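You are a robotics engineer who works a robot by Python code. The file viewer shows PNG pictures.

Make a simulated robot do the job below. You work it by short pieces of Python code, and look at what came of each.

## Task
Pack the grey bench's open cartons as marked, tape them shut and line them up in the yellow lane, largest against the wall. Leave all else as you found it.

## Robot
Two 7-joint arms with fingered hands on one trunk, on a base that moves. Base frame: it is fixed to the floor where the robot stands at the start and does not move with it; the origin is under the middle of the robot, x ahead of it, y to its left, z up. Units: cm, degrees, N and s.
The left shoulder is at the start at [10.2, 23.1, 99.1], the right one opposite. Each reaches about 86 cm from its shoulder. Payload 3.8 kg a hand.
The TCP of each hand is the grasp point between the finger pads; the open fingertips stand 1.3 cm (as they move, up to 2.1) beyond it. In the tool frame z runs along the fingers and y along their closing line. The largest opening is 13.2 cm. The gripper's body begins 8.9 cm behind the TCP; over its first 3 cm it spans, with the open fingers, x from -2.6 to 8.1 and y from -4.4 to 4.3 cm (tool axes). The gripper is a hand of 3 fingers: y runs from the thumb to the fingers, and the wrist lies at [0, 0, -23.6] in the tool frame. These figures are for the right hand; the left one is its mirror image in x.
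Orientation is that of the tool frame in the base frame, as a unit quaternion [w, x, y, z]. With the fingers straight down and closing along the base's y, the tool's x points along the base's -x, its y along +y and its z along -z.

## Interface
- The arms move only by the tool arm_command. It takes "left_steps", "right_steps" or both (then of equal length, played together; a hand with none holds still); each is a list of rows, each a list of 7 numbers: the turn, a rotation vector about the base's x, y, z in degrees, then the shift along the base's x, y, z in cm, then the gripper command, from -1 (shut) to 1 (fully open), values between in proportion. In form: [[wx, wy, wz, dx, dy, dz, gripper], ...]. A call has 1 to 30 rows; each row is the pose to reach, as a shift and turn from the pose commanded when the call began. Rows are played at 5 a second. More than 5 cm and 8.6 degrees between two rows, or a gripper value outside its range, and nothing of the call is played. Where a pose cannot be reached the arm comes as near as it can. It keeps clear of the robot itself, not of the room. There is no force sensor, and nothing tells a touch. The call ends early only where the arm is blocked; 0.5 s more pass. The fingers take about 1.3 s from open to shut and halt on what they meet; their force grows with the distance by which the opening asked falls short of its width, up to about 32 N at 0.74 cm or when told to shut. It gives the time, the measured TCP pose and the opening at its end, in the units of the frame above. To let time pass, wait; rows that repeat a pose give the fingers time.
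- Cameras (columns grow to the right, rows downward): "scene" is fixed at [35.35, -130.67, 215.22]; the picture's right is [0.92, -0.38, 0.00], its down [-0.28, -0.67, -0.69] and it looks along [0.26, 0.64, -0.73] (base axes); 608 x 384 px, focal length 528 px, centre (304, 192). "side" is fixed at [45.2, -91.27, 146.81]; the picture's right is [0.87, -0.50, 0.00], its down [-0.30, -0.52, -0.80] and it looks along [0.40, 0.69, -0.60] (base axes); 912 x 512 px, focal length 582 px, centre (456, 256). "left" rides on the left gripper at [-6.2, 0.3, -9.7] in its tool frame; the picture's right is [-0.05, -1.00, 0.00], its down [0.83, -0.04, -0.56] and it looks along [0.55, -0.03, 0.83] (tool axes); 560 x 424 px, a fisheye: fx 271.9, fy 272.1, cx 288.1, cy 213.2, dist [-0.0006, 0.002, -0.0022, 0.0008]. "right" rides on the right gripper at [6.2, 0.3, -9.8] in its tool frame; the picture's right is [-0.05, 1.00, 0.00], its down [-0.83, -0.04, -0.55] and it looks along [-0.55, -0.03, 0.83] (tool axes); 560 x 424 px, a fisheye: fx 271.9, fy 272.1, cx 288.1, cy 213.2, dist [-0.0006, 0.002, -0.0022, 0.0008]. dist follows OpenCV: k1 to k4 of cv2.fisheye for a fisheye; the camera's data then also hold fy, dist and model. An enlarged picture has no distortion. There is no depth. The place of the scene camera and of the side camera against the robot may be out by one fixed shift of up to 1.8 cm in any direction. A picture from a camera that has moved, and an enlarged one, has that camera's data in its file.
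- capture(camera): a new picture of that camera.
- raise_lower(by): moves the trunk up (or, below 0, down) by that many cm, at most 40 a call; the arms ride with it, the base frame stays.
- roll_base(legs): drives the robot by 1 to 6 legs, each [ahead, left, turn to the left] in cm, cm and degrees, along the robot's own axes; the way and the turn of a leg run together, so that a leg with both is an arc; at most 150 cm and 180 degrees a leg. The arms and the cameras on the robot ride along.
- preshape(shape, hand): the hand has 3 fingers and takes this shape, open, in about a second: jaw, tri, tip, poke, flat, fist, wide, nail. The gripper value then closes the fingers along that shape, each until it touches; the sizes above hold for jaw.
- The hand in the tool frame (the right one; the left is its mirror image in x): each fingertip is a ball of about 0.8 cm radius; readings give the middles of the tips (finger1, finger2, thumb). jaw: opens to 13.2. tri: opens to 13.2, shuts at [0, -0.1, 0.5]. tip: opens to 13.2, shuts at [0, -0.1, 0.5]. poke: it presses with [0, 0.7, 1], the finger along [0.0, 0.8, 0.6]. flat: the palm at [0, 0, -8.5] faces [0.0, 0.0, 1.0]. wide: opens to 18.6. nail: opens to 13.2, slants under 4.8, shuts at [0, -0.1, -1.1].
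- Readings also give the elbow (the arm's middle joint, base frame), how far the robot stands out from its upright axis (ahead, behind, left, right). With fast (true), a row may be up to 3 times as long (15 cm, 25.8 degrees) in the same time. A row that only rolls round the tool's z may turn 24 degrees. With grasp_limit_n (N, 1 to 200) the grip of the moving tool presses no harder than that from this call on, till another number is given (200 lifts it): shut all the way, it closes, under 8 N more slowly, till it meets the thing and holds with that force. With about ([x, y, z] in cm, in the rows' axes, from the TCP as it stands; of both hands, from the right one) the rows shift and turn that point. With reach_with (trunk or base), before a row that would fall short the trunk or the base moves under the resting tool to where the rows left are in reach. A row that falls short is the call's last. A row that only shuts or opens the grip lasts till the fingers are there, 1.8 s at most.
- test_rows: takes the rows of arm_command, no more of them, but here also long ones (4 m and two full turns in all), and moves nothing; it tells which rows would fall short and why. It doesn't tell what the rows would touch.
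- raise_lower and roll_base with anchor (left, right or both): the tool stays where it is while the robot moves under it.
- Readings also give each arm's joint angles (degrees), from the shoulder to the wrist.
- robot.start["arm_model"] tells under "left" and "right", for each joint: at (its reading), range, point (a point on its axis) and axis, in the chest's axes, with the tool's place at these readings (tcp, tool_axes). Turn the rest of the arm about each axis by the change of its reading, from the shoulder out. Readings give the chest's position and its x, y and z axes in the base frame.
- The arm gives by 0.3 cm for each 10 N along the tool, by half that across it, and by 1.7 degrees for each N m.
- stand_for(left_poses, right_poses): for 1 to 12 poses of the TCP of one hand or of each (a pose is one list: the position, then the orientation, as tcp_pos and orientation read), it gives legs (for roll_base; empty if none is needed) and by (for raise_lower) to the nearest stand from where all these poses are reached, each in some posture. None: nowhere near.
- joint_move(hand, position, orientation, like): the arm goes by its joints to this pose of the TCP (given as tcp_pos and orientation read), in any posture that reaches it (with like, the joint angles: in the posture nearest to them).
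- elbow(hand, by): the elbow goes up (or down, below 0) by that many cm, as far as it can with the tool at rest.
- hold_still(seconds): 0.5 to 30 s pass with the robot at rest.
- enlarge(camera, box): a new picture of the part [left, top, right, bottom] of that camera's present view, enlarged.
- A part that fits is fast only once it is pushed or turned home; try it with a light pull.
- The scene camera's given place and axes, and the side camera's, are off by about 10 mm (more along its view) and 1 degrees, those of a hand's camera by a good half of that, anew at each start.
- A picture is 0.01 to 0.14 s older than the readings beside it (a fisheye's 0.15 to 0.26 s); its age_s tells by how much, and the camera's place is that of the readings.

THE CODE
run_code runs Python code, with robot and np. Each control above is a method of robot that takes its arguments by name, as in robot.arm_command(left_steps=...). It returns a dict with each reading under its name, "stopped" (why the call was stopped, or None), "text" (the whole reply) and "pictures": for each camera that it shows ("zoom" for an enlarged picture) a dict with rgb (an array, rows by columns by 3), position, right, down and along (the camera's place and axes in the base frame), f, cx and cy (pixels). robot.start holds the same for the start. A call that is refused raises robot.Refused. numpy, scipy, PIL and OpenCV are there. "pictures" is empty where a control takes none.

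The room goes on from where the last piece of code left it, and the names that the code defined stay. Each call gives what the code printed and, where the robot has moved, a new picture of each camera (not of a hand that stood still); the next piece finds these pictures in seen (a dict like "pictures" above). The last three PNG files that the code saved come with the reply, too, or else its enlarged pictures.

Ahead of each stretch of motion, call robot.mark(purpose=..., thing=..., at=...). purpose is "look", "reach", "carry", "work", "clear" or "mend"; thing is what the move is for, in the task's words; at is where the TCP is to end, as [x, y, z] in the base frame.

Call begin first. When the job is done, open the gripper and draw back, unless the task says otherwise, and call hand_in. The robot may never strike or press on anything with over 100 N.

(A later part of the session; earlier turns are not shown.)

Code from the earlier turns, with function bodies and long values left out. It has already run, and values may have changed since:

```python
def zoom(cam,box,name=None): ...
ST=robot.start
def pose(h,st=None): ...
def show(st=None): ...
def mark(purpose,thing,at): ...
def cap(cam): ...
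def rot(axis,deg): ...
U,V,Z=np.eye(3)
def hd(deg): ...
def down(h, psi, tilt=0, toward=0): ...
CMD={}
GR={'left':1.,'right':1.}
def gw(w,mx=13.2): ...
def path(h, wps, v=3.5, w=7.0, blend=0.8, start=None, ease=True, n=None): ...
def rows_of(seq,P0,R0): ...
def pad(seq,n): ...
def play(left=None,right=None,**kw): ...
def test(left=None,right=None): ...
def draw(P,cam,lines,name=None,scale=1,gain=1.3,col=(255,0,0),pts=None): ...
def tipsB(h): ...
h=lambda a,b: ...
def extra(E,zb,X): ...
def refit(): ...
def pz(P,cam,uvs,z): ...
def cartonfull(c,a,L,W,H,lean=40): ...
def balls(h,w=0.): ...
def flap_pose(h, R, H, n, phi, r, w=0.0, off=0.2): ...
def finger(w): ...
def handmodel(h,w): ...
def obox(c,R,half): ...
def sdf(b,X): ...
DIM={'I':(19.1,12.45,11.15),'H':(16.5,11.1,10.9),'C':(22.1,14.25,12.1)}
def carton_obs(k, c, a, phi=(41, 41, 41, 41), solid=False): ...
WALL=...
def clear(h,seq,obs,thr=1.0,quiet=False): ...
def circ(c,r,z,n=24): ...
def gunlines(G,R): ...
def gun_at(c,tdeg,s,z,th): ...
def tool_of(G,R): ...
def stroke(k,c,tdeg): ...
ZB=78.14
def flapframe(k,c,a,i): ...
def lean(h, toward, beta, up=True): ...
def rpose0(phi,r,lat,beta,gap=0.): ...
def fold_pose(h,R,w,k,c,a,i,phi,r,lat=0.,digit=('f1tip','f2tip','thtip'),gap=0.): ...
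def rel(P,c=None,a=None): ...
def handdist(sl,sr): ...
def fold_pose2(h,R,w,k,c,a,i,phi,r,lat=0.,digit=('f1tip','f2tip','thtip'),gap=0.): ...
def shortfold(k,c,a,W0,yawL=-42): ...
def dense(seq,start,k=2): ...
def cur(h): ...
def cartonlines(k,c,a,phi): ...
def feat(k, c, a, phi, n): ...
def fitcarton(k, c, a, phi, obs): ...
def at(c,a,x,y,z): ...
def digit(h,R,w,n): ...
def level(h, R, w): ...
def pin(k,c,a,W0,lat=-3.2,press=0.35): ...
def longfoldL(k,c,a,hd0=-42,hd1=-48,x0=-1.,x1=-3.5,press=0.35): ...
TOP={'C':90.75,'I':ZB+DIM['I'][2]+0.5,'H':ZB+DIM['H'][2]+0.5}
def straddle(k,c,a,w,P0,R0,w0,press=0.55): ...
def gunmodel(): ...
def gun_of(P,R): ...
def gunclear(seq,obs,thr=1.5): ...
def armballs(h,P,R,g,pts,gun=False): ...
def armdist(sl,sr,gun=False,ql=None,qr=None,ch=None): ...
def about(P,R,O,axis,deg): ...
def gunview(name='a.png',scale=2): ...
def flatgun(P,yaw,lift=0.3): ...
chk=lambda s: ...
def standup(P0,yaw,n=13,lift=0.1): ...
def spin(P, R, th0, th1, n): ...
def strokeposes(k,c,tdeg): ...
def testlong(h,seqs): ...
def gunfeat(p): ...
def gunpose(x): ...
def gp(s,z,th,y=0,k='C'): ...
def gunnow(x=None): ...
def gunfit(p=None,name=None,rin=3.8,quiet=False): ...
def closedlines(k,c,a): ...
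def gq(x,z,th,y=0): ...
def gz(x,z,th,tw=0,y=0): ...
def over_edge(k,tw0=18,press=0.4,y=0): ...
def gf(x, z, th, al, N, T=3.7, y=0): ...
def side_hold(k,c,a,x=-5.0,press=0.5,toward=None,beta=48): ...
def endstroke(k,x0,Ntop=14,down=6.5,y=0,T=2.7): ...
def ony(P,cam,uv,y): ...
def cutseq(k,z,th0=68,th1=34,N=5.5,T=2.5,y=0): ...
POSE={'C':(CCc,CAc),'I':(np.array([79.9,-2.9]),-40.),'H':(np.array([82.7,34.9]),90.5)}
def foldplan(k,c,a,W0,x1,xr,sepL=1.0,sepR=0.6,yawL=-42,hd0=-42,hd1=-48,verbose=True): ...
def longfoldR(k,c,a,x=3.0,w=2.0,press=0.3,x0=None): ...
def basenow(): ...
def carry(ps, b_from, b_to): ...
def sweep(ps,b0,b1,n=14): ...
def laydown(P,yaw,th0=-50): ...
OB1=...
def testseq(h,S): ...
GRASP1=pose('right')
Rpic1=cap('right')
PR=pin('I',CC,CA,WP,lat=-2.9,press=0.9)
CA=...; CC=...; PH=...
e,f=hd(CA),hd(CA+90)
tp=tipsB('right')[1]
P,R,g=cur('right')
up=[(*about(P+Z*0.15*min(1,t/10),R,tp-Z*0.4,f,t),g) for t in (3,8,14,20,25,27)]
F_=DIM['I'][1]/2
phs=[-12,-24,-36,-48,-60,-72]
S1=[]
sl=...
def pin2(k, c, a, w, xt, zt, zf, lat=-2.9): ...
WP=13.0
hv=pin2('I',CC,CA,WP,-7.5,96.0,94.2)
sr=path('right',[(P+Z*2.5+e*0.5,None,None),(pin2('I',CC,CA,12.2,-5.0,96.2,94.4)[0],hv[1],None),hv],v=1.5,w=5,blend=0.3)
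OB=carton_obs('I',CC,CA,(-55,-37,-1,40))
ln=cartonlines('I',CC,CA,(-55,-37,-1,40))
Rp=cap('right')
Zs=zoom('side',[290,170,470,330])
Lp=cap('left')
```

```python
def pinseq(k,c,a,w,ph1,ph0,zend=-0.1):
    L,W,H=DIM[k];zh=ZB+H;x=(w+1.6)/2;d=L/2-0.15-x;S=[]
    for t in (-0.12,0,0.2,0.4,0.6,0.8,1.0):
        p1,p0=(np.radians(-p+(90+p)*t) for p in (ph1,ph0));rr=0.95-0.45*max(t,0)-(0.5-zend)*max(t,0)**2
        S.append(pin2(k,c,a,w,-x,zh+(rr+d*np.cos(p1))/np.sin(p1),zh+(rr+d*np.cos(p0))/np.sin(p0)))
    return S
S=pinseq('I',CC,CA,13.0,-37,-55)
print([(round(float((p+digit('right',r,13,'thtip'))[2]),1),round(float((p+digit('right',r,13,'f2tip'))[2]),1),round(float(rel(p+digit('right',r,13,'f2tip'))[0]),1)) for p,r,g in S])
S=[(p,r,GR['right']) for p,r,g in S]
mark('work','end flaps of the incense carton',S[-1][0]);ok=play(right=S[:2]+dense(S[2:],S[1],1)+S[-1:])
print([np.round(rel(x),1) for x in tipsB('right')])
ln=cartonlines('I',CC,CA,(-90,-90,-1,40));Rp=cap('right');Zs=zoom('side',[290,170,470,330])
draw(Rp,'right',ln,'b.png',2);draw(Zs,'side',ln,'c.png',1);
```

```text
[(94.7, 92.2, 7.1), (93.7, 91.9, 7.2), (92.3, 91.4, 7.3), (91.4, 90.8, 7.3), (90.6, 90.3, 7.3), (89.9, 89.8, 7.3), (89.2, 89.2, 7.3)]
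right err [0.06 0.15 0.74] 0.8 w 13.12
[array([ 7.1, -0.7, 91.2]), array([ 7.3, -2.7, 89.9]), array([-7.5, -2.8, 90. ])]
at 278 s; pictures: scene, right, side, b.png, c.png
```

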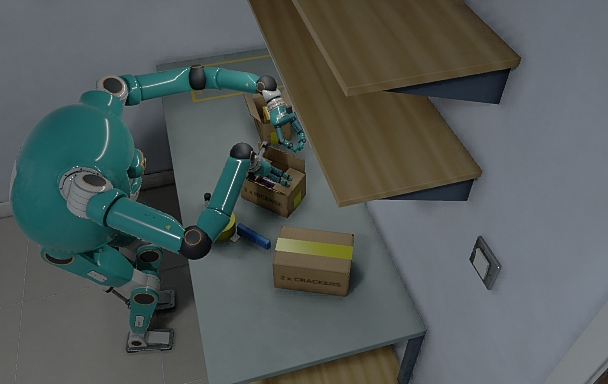

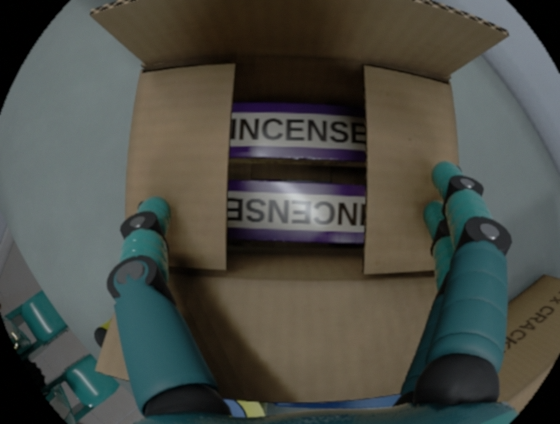

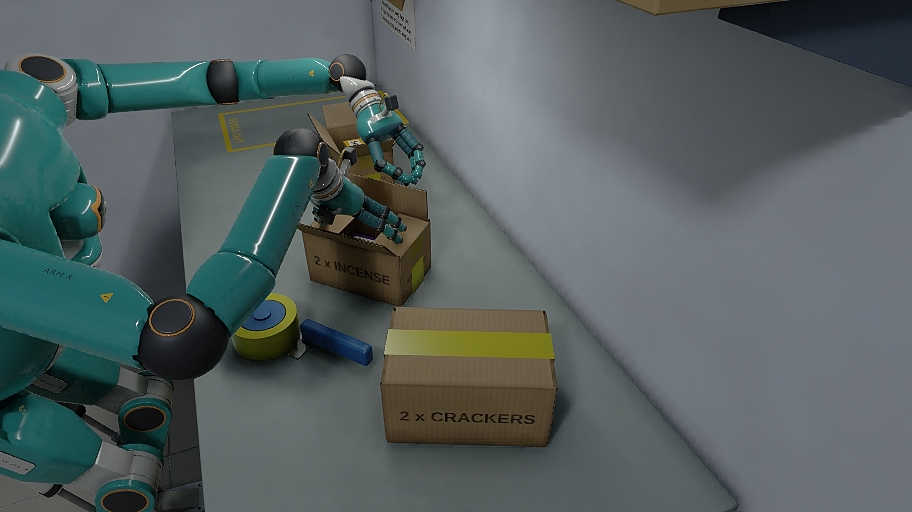

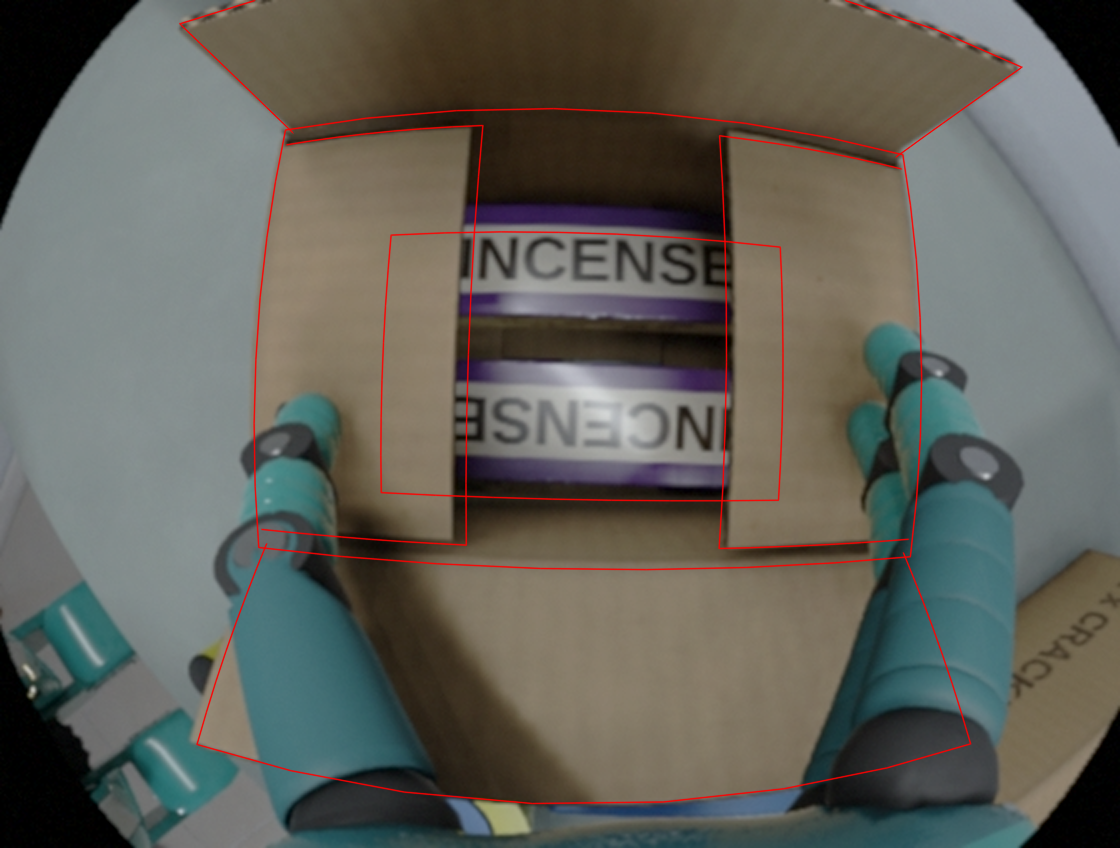

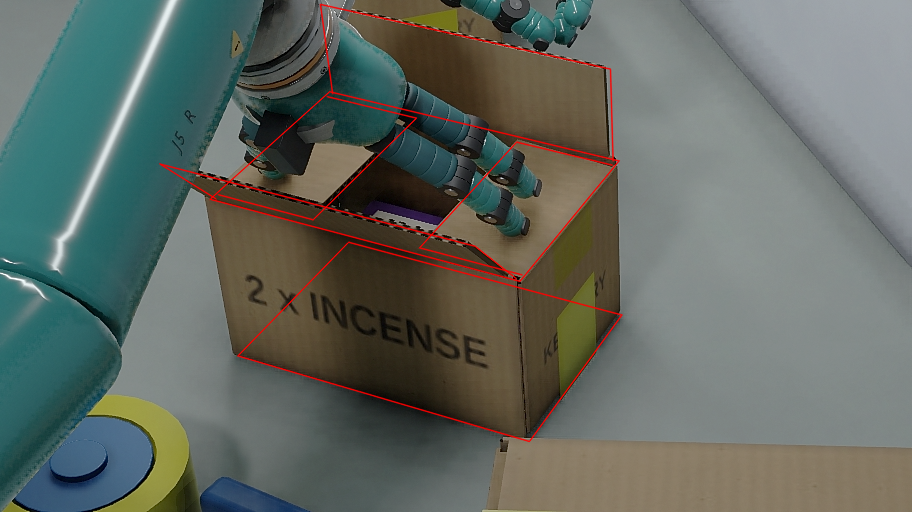

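```python
p2,S2,ph2=longfoldL('I',CC,CA,-32,-42,x0=-0.3,x1=-2.2)
S2=[(p+f*np.interp(q,[-72,-34],[0.8,0]),r,g) for (p,r,g),q in zip(S2,ph2)];S2[-1]=(S2[-1][0]+Z*0.05,*S2[-1][1:])
sl=path('left',[S2[3]],v=1.3)
SL=sl+dense(S2[4:7],sl[-1])+S2[7:]
clear('right',[(*pose('right'),gw(13.1))]*len(ph2),lambda i:carton_obs('I',CC,CA,(None,None,ph2[i],42)),1)
P,R,g=cur('right');sr=[(P,R,g)]*(len(SL)-7)+path('right',[(P-f*0.45+Z*0.15,None,None)],n=3)
print(handdist(SL,pad(sr,len(SL))),[np.round(rel(s[0]),1).tolist() for s in SL[::3]])
if testseq('left',SL):
    mark('work','long flap of the incense carton',SL[-1][0]);ok=play(left=SL,right=sr)
    print([np.round(rel(x),1) for x in tipsB('left')],[np.round(rel(x),1) for x in tipsB('right')])
    ln=cartonlines('I',CC,CA,(None,None,-90,40));Rp=cap('right');Lp=cap('left');Zs=zoom('side',[290,170,470,330])
    draw(Lp,'left',ln,'a.png',2);draw(Rp,'right',ln,'b.png',2);draw(Zs,'side',ln,'c.png',1)
```

```text
right clearance {'Iflap2': (0.16, 9, 'f1tip')}
(3.57, 14, 'thdip', 'thtip') [[3.0, 10.8, 94.2], [2.1, 9.1, 94.3], [1.4, 6.9, 94.5], [-0.4, 3.8, 94.1], [-2.2, 2.3, 91.9]]
    every row is in reach
left err [ 0.19 -0.    0.63] 1.0 w 0.29
right err [0.04 0.08 0.51] 0.8 w 13.07
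[array([-0.7,  2.3, 92.3]), array([-1.8,  3.6, 90.6]), array([-2.9,  1.2, 91.4])] [array([ 7.1, -1.1, 91.1]), array([ 7.3, -3.2, 89.8]), array([-7.5, -3.4, 90. ])]
at 281 s; pictures: scene, right, left, side, a.png, b.png, c.png
```

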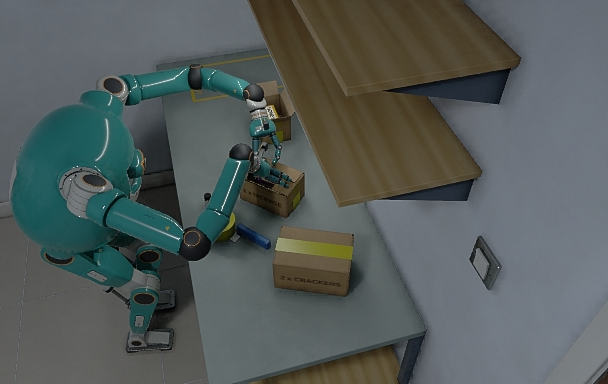

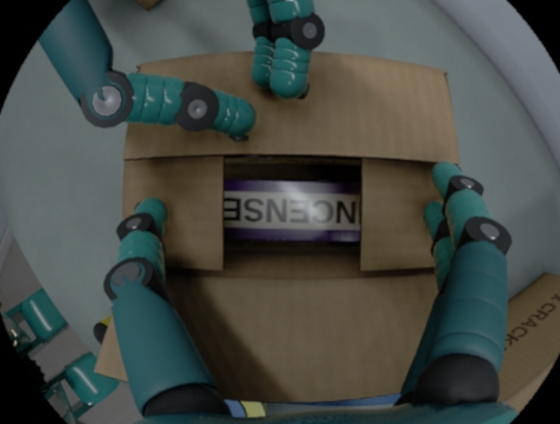

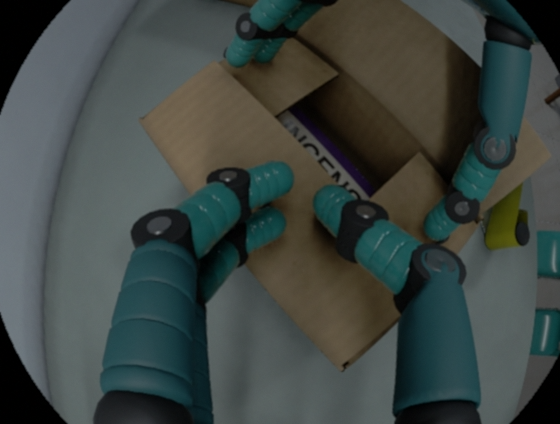

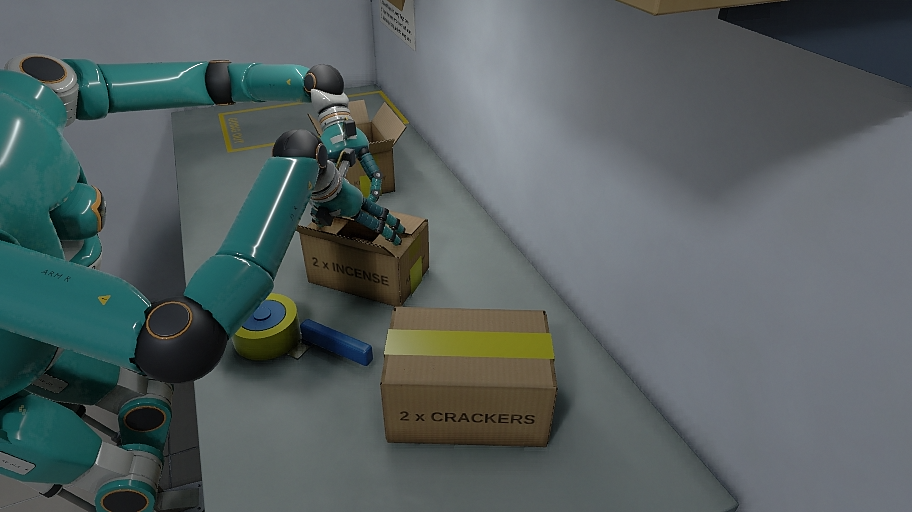

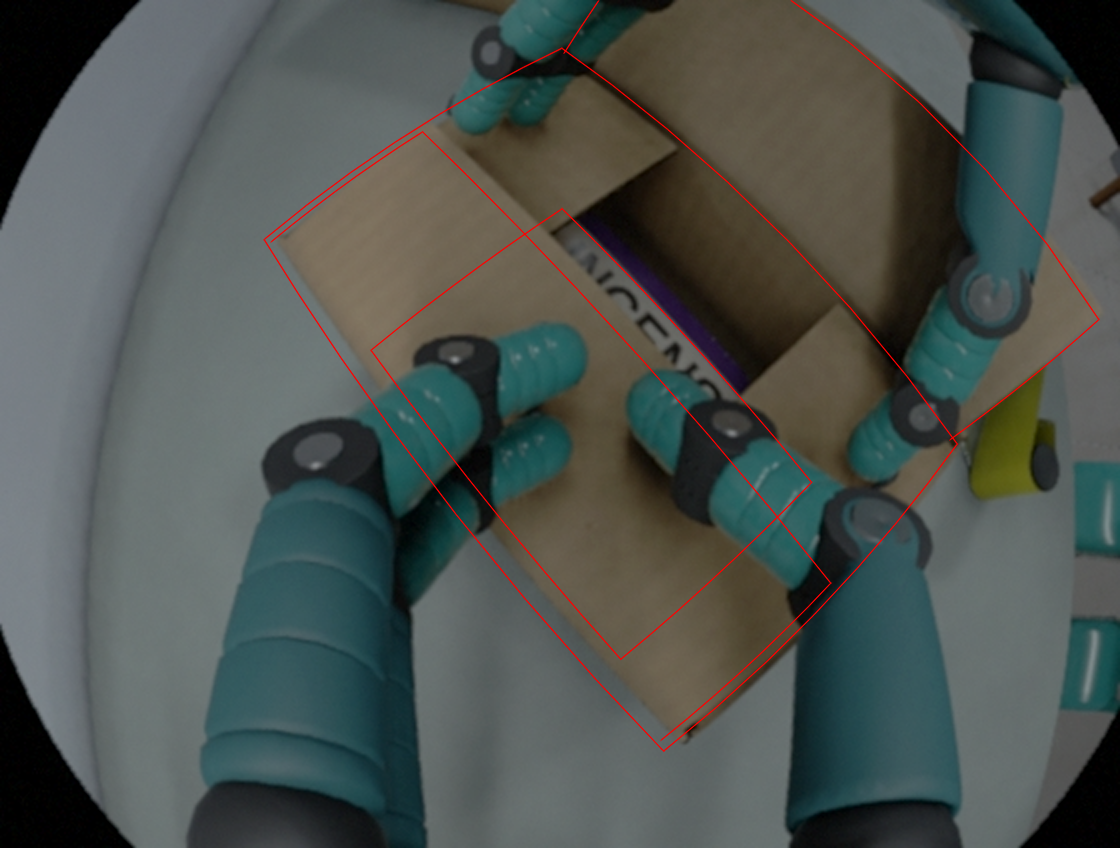

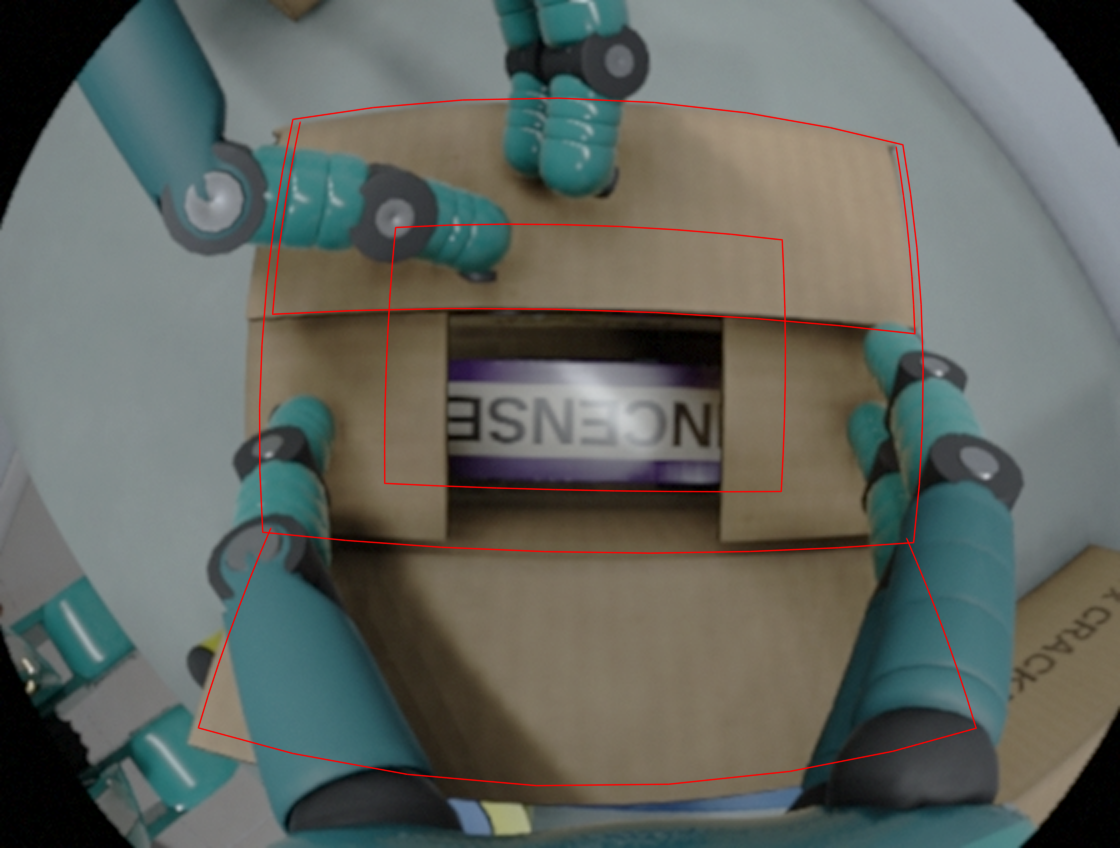

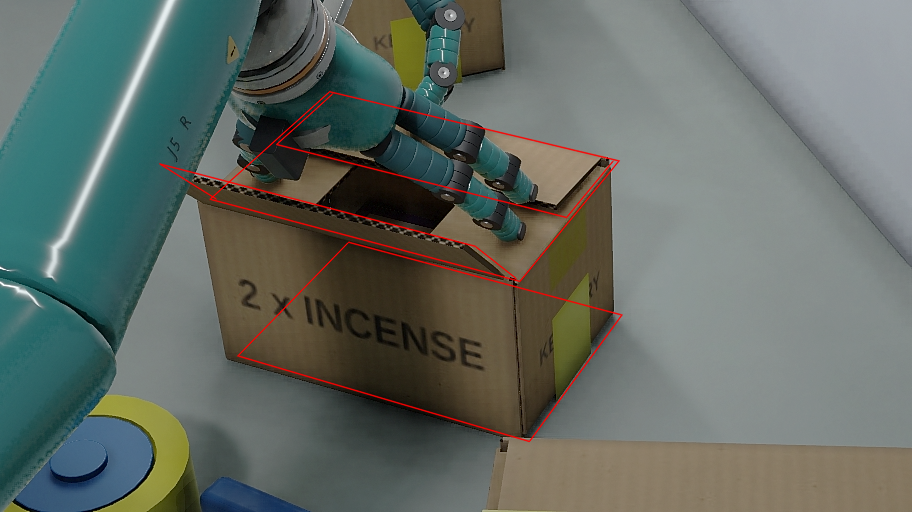

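```python
CC,CA,PH=fitcarton('I',CC,CA,(-90,-90,-88,40),[(Zs,'side',{'b--':(227,358),'t+-':(515,283),'t++':(611,165),'f3+':(465,246),'b++':(613,313)}),(Rp,'right',{'t++':(447,73),'t-+':(137,66),'f0-':(360,270),'f1-':(223,270),'f3-':(95,372)}),(Lp,'left',{'t++':(139,120),'t-+':(343,371),'f3-':(550,156),'f0-':(339,74),'f1-':(419,152)})])
e,f=hd(CA),hd(CA+90)
p3,S3,ph3=longfoldR('I',CC,CA,x=4.2,press=0.55,x0=1.0)
P=CMD['right'][0]
sr=path('right',[(P+Z*2.0-f*0.3,None,None),(P+Z*7.5-f*2.5+e*0.5,None,None),(at(CC,CA,1,-10.5,98.3),p3[1],gw(3)),(p3[0]+Z*4.0-f*0.8,None,gw(2)),p3],v=2.4,blend=0.5)
OB={**WALL,**carton_obs('I',CC,CA,(None,None,-90,41)),'Cbody':OB1['Cbody']}
clear('right',sr[1:],OB,2);clear('right',S3,lambda i:carton_obs('I',CC,CA,(None,None,-90,ph3[i])),2)
SR=sr+dense(S3[:4],sr[-1])+S3[4:]
print(handdist([cur('left')]*len(SR),SR))
if testseq('right',SR):
    mark('work','long flap of the incense carton',SR[-1][0]);ok=play(right=SR)
    print([np.round(rel(x),1) for x in tipsB('left')],[np.round(rel(x),1) for x in tipsB('right')])
    ln=closedlines('I',CC,CA);Rp=cap('right');Lp=cap('left');Zs=zoom('side',[290,170,470,330])
    draw(Lp,'left',ln,'a.png',2);draw(Rp,'right',ln,'b.png',2);draw(Zs,'side',ln,'c.png',1)
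```

```text
fit [ 74.36  -1.14 -44.52 -88.22 -89.   -88.    40.59] rms 0.10
right clearance {'Iflap3': (1.29, 10, 'f1tip')}
right clearance {'Iwall0': (1.34, 12, 'f2dip'), 'Iflap2': (1.6, 12, 'thtip'), 'Iwall3': (1.82, 12, 'f2dip'), 'Iflap3': (-0.2, 12, 'f2tip')}
(3.33, 0, 'thdip', 'thtip')
    every row is in reach
right err [-0.1   0.16  0.66] 0.6 w 2.03
[array([-0.5,  2.8, 92.1]), array([-1.7,  3.9, 90.4]), array([-2.7,  1.9, 91.3])] [array([ 5.8, -1.1, 92.2]), array([ 6.1, -2.7, 90.5]), array([ 2.1, -1.9, 91.5])]
at 288 s; pictures: scene, right, side, a.png, b.png, c.png
```

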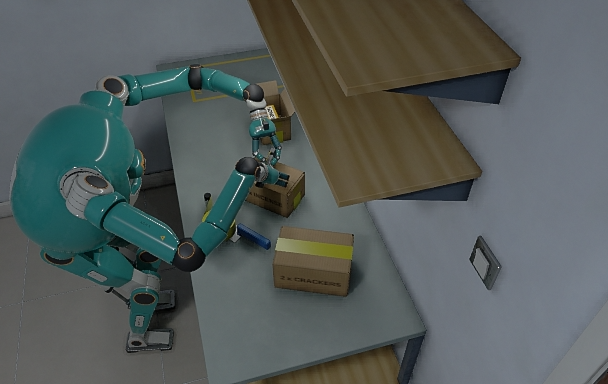

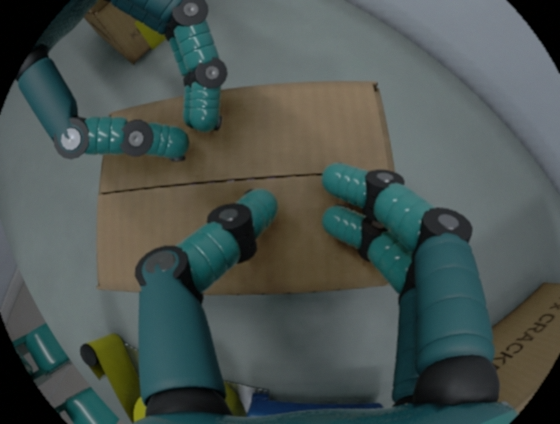

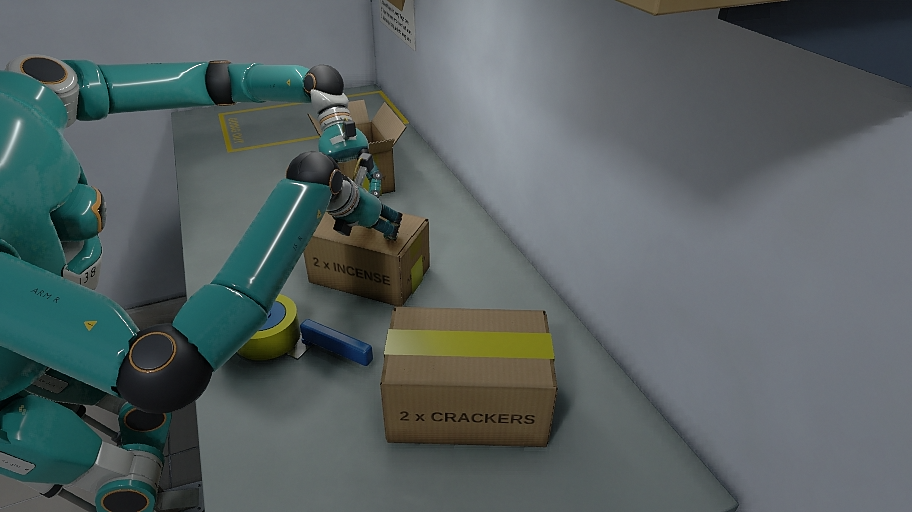

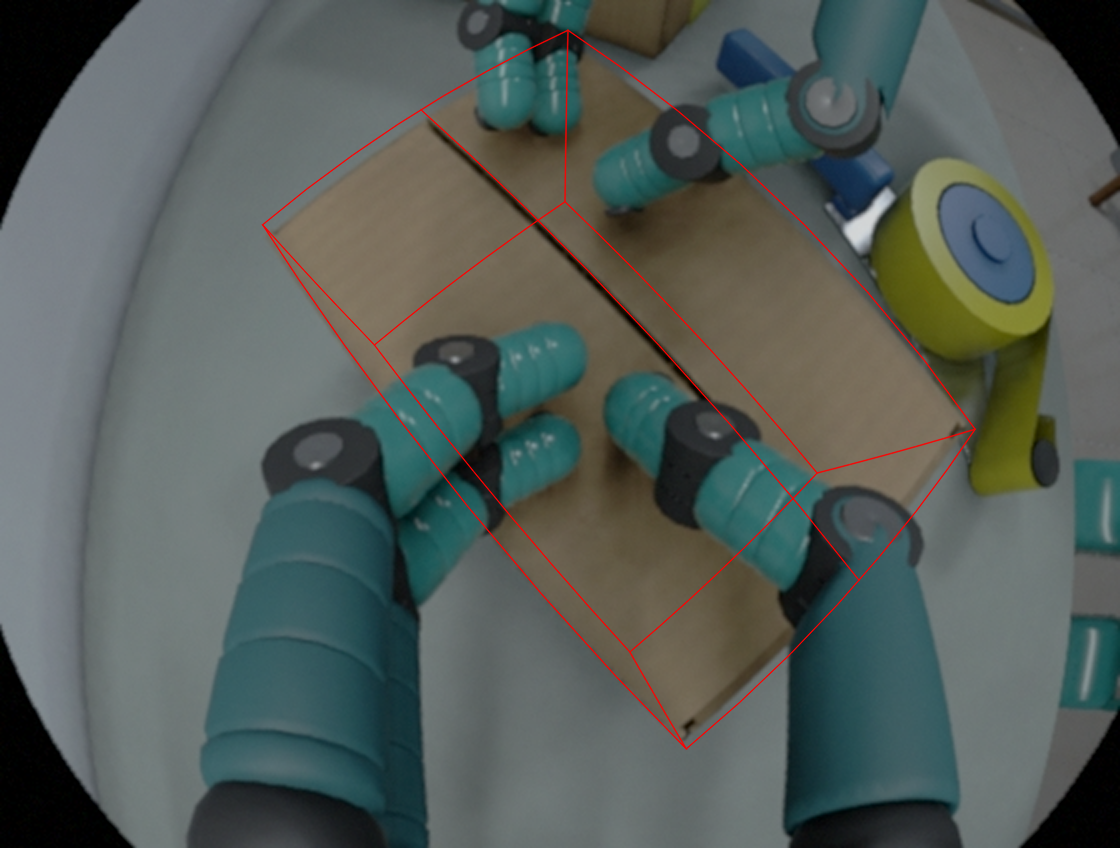

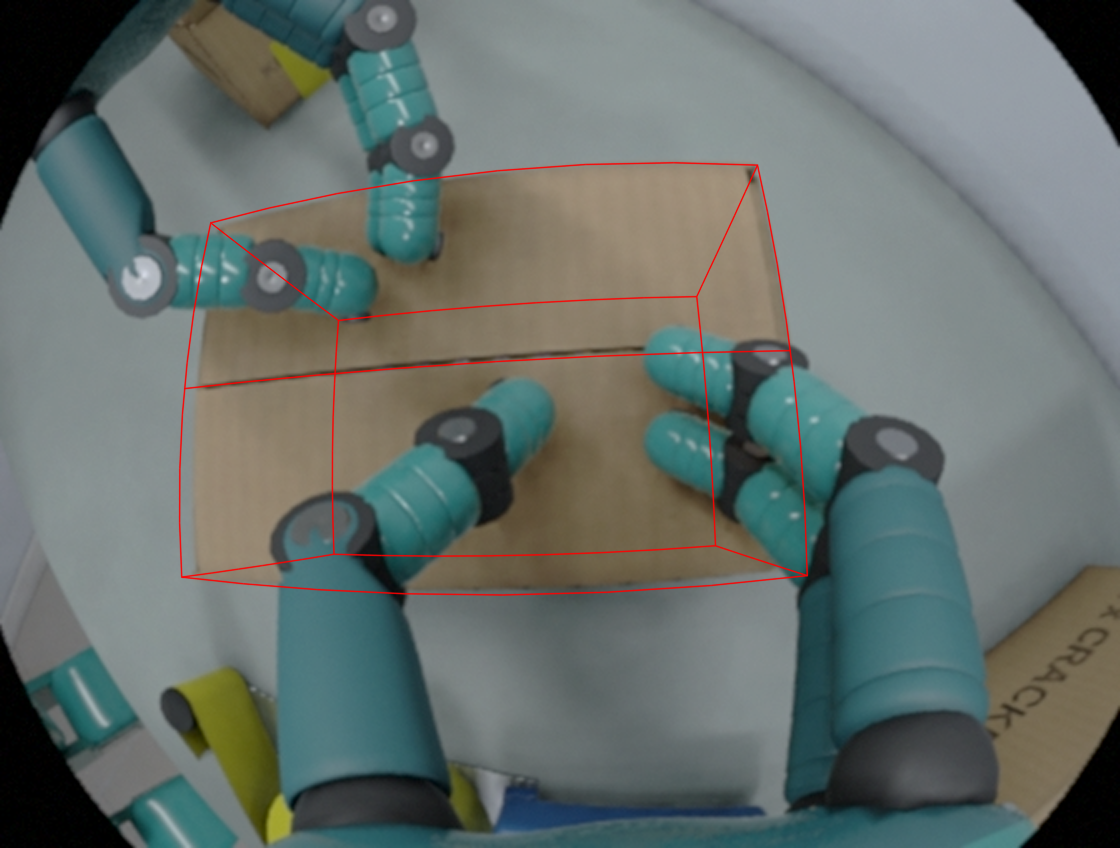

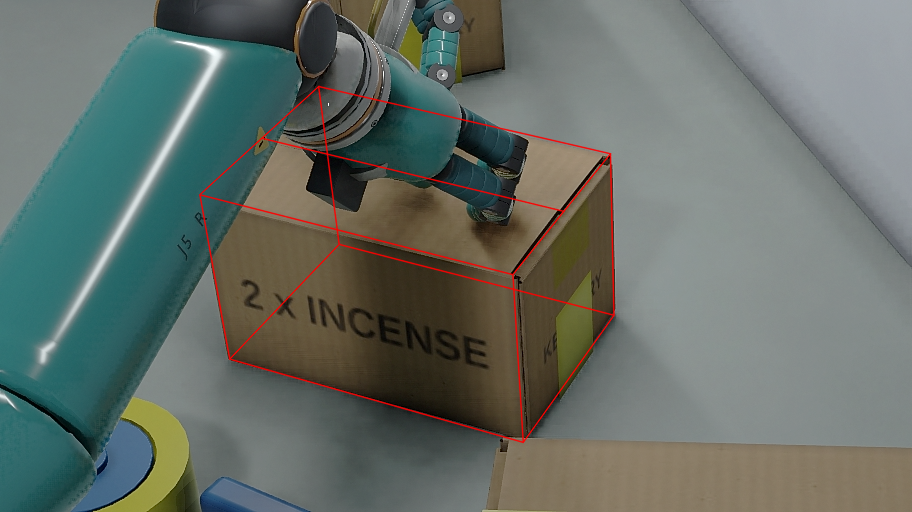

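```python
TOP['I']=89.7;zr=TOP['I'];L,W,H=DIM['I']
Pl,Rl,gl=cur('left')
st=straddle('I',CC,CA,5.5,Pl-f*0.3+e*0.3,Rl,0.3)
print([np.round(rel(st[-1][0]+digit('left',st[-1][1],5.5,n)),1) for n in('f1tip','f2tip','thtip')],handdist(st,[cur('right')]*len(st)))
# the gun as it lies
Zg=zoom('side',[220,280,390,380]);Gp=GRASP1[0]+GRASP1[1]@np.array([18.4,3.4,0]);
xg1=np.array([0,0,2.6,0.15,-0.12,0.2]);Gt,Rt=gunpose(xg1);Gg,Rgg=GRASP1[0]+GRASP1[1]@Gt,GRASP1[1]@Rt
print(Gg,np.degrees(np.arctan2(Rgg[1,0],Rgg[0,0])))
draw(Zg,'side',gunlines(Gg,Rgg),'a.png',1.3);draw(Lp,'left',gunlines(Gg,Rgg),'b.png',2);draw(Rpic1,'right',gunlines(Gg,Rgg),'c.png',2);
```

```text
[array([-0.5,  1.9, 91.6]), array([-1.5,  3.3, 90. ]), array([-6.4, -2. , 90. ])] (3.16, 0, 'thtip', 'thdip')
[51.78  0.87 81.06] 129.13449741710792
at 288 s; pictures: a.png, b.png, c.png
```

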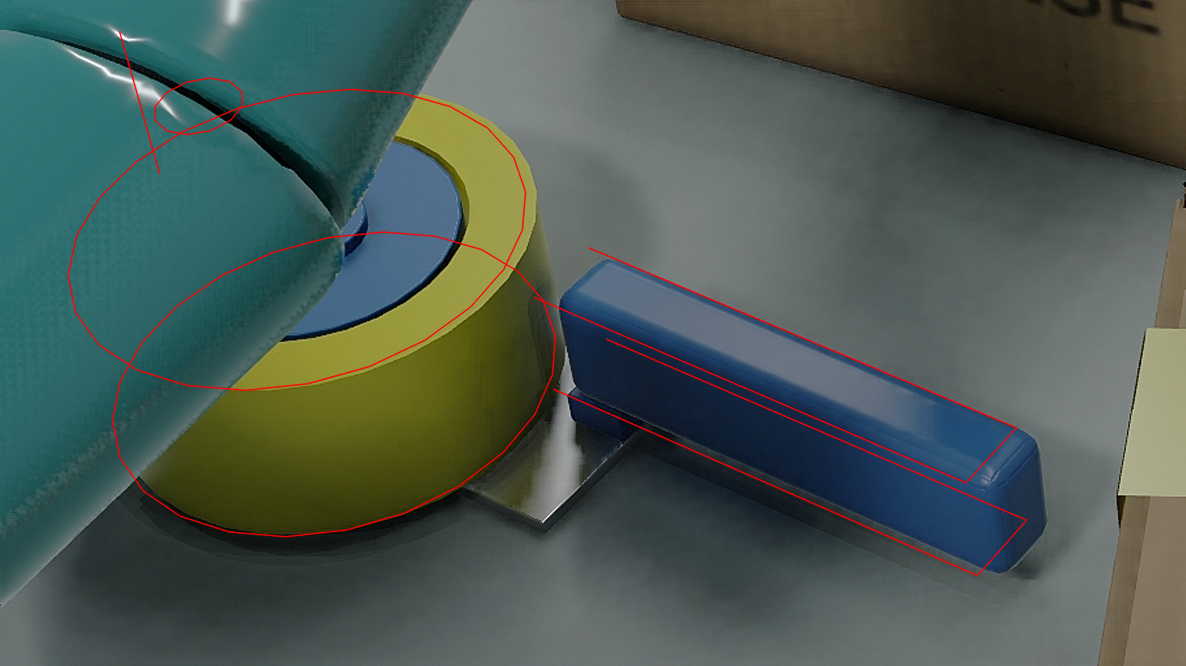

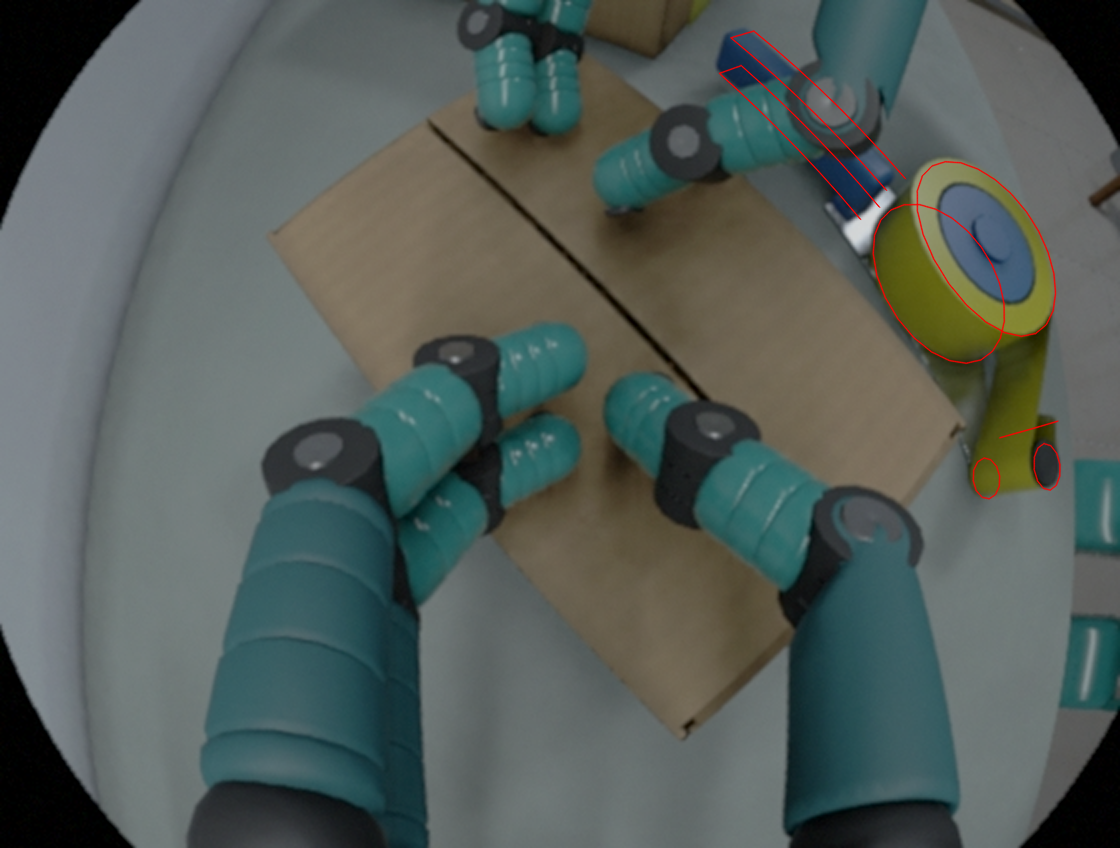

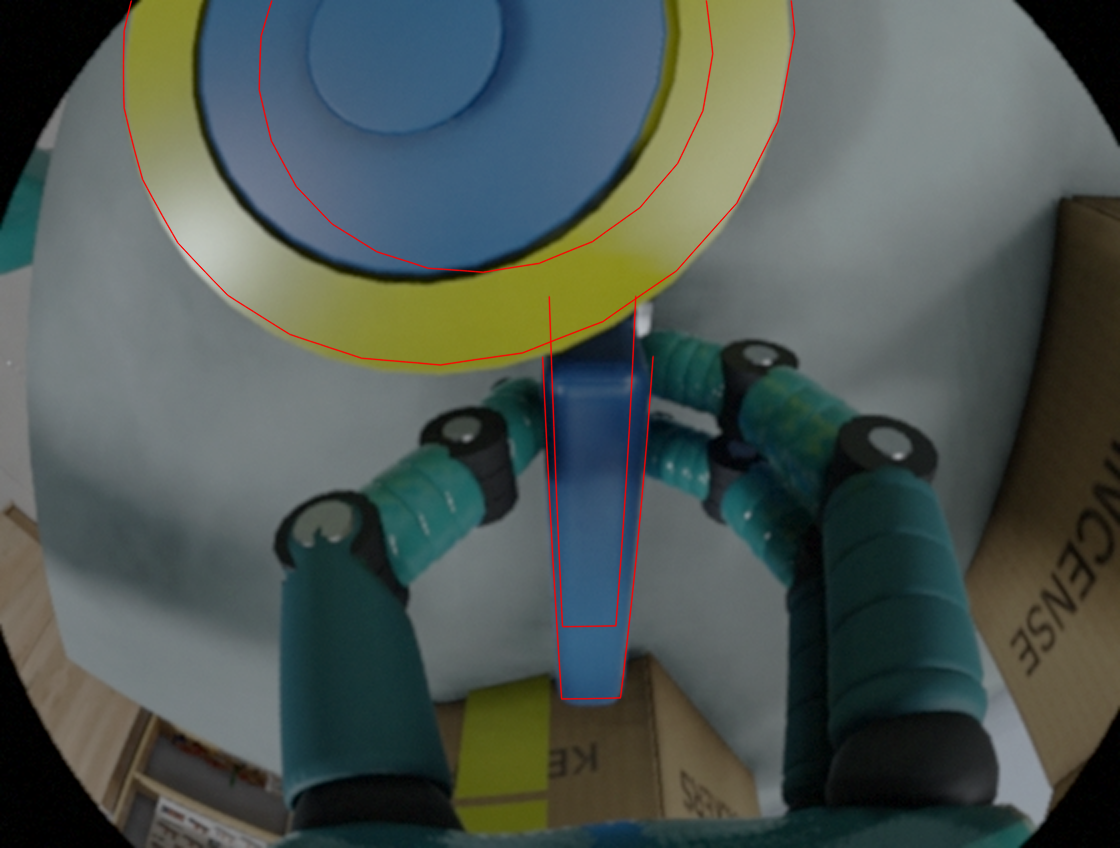

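```python
YG=129.2;Gg2=Gg-hd(YG)*0.25;Gg2[2]=81.0
Pg1,Rg1=tool_of(Gg2,np.c_[hd(YG),hd(YG-90),Z]);Pg1=Pg1+hd(YG-90)*0.12;print(Pg1)
def body(k): c,a=POSE[k];L,W,H=DIM[k];return obox([*c,ZB+(H+.5)/2],np.c_[hd(a),hd(a+90),Z],[L/2+.15,W/2,(H+.5)/2])
POSE['I']=(CC,CA)
OB2={**WALL,'Cbody':body('C'),'Ibody':body('I'),**carton_obs('H',*POSE['H'])}
P=CMD['right'][0]
tog=path('right',[(P+Z*2.5-f*1.2,None,None),(at(CC,CA,1.5,-13,96),down('right',85,20,45),gw(4.4)),(Pg1+Z*9+hd(YG)*-1.0,Rg1,None),(Pg1+Z*3,None,None),(Pg1,None,None)],v=2.8,w=7.5,blend=0.5)
clear('right',tog[1:],OB2,2.5)
Fg=(Pg1,Rg1,-1);su=standup(Pg1,YG);sp=spin(su[-1][0],su[-1][1],-90,-55,5)
RG=np.array([18.2,3.3,0.4]);xw=L/2+1.17+0.2
def gostart(k,start,yo):
    L,W,H=DIM[k];zr=TOP[k];xw=L/2+1.37
    return path('right',[gq(-7,84,-12,yo-1.5),gq(L/2-4,84.3,3,yo),gq(xw+2.6,zr-5.2,4,yo+3.2),gq(xw+2.2,zr-5.4,2,0)],v=4,w=7,start=start)
go=gostart('I',sp[-1],-12)
gunclear(su+sp+go,OB2,2.5);clear('right',su+sp+go,OB2,2.5)
ql,qr=armdist([st[-1]],tog+su+sp+go,True)
testseq('right',tog+su+sp);testseq('right',tog[::3]+su[::3]+sp[::2]+go)
oe=over_edge('I');top,cor,wall=endstroke('I',5.5,down=6.0);cs=cutseq('I',zr-6.0)
hp=side_hold('I',CC,CA,x=-4.0,toward=CA-50)
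S=[tog[4],tog[8],tog[-1],su[5],su[-1],sp[-1],go[5],go[12],go[-1],gz(xw,zr-5.4,0,18),oe[0],oe[-1],top[0],top[5],top[-1]]+cor[1::2]+[cor[-1],wall[-1]]+cs[1::2]
r=robot.test_rows(right_steps=rows_of(S,*CMD['right']),left_steps=rows_of([st[-1]]*12+[hp]*(len(S)-12),*CMD['left']));print(len(S),r['text'][:500])
armdist([hp],top+cor+wall+cs,True,ql,qr);
```

```text
[ 61.03 -15.66  81.  ]
right clearance {'bench': (1.56, 17, 'f1tip'), 'Ibody': (1.94, 0, 'f2tip')}
gun {'bench': (-0.01, 0, 26), 'Ibody': (1.74, 28, 0)}
right clearance {'bench': (2.15, 0, 'thtip')}
arms (-1.81, 7, 'cam', 'gun')
    every row is in reach
    right hand would fall short: row 25, 26, 27, 28, 29, 30 (row 25: joint 5, 7 at its end (1 is at the shoulder); short by 0.2 cm and 11.0 degrees; another posture of the arm reaches the last pose; with reach_with the robot looks for
27 right hand would fall short: row 15, 16, 17 (row 15: joint 5, 7 at its end (1 is at the shoulder); short by 3.0 cm and 23.0 degrees; another posture of the arm reaches the last pose; with reach_with the robot looks for a place from which the rows are in reach)
left fingertips at the last pose, as now bent (base frame): [[75.3, -4.5, 91.7], [75.6, -2.9, 89.9], [73.4, -3.2, 90.9]]
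right fingertips at the last pose, as now bent (base frame): [[62.0, 5.3, 98.6], [60.8, 6.9, 100.0], [62.9, 4.1, 102.2
arms (0.12, 33, 'thdip', 'gun')
at 288 s; pictures: scene, side
```

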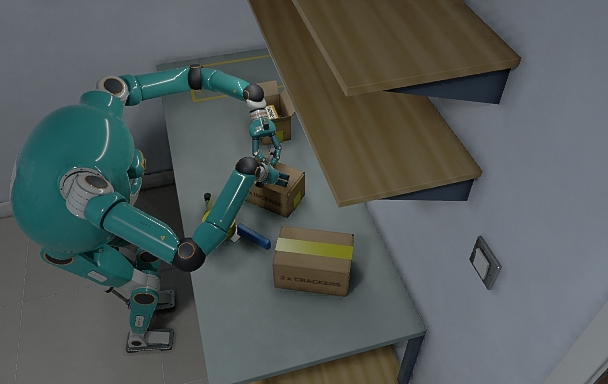

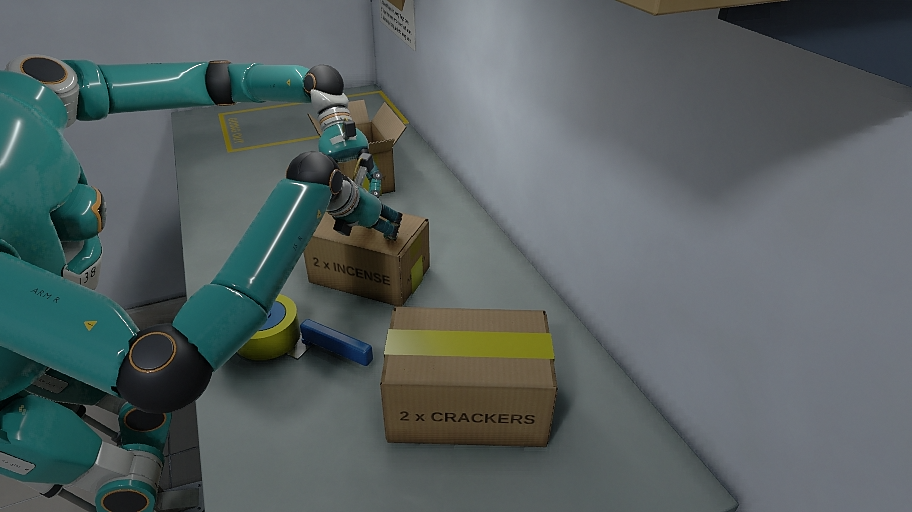

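```python
P=CMD['right'][0]
tog=path('right',[(P+Z*2.5-f*1.2,None,None),(at(CC,CA,1.5,-13,96),down('right',85,20,45),gw(4.4)),(Pg1+Z*9+hd(YG)*-1.0,Rg1,None),(Pg1+Z*3,None,None),(Pg1,None,None)],v=2.8,w=7.5,blend=0.5)
mark('work','long flaps of the incense carton',st[-1][0]);ok=play(left=st)
print([np.round(rel(x),1) for x in tipsB('left')])
tl=[rel(x) for x in tipsB('left')]
if ok and tl[2][1]<-1.0 and tl[2][2]<90.8:
    mark('reach','tape gun',Pg1);ok=play(right=tog+[(Pg1,Rg1,-1)]*2,grasp_limit_n=200);show()
    gunview('a.png');Zs=zoom('side',[290,170,470,330]);draw(Zs,'side',closedlines('I',CC,CA),'b.png',1.3)
    print(list(r.keys()))
```

```text
left err [0.1  0.11 0.74] 0.7 w 5.7
[array([-0.5,  2. , 92.3]), array([-1.1,  3.7, 90.7]), array([-6.5, -1.8, 90.8])]
right err [-0.01  0.15 -0.09] 0.3 w 1.94
left P [72.21  1.97 91.26] x [ 0.14  0.7  -0.7 ] z [ 0.04 -0.71 -0.7 ] w 5.23 q [87.0, 54.1, -48.3, 96.3, -83.8, 59.9, -124.8] elb [ 56.25  44.42 102.31]
right P [ 61.02 -15.51  80.91] x [-0.63  0.78 -0.  ] z [-0. -0. -1.] w 1.94 q [85.3, 61.4, -56.4, 109.0, 80.9, -93.7, 17.2] elb [ 42.16 -38.72 103.01]
base [15.88  9.16] -8.35 chest [ 19.46   8.86 108.84] [0.8736, -0.23, -0.4288] trunk [-38.9, 9.3] t 296.0 out [63.2, 28.0, 47.9, 50.4]
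['stopped', 'text', 'right hand would fall short', 'left fingertips at the last pose, as now bent (base frame)', 'right fingertips at the last pose, as now bent (base frame)', 'pictures']
at 296 s; pictures: scene, right, left, side, a.png, b.png
```

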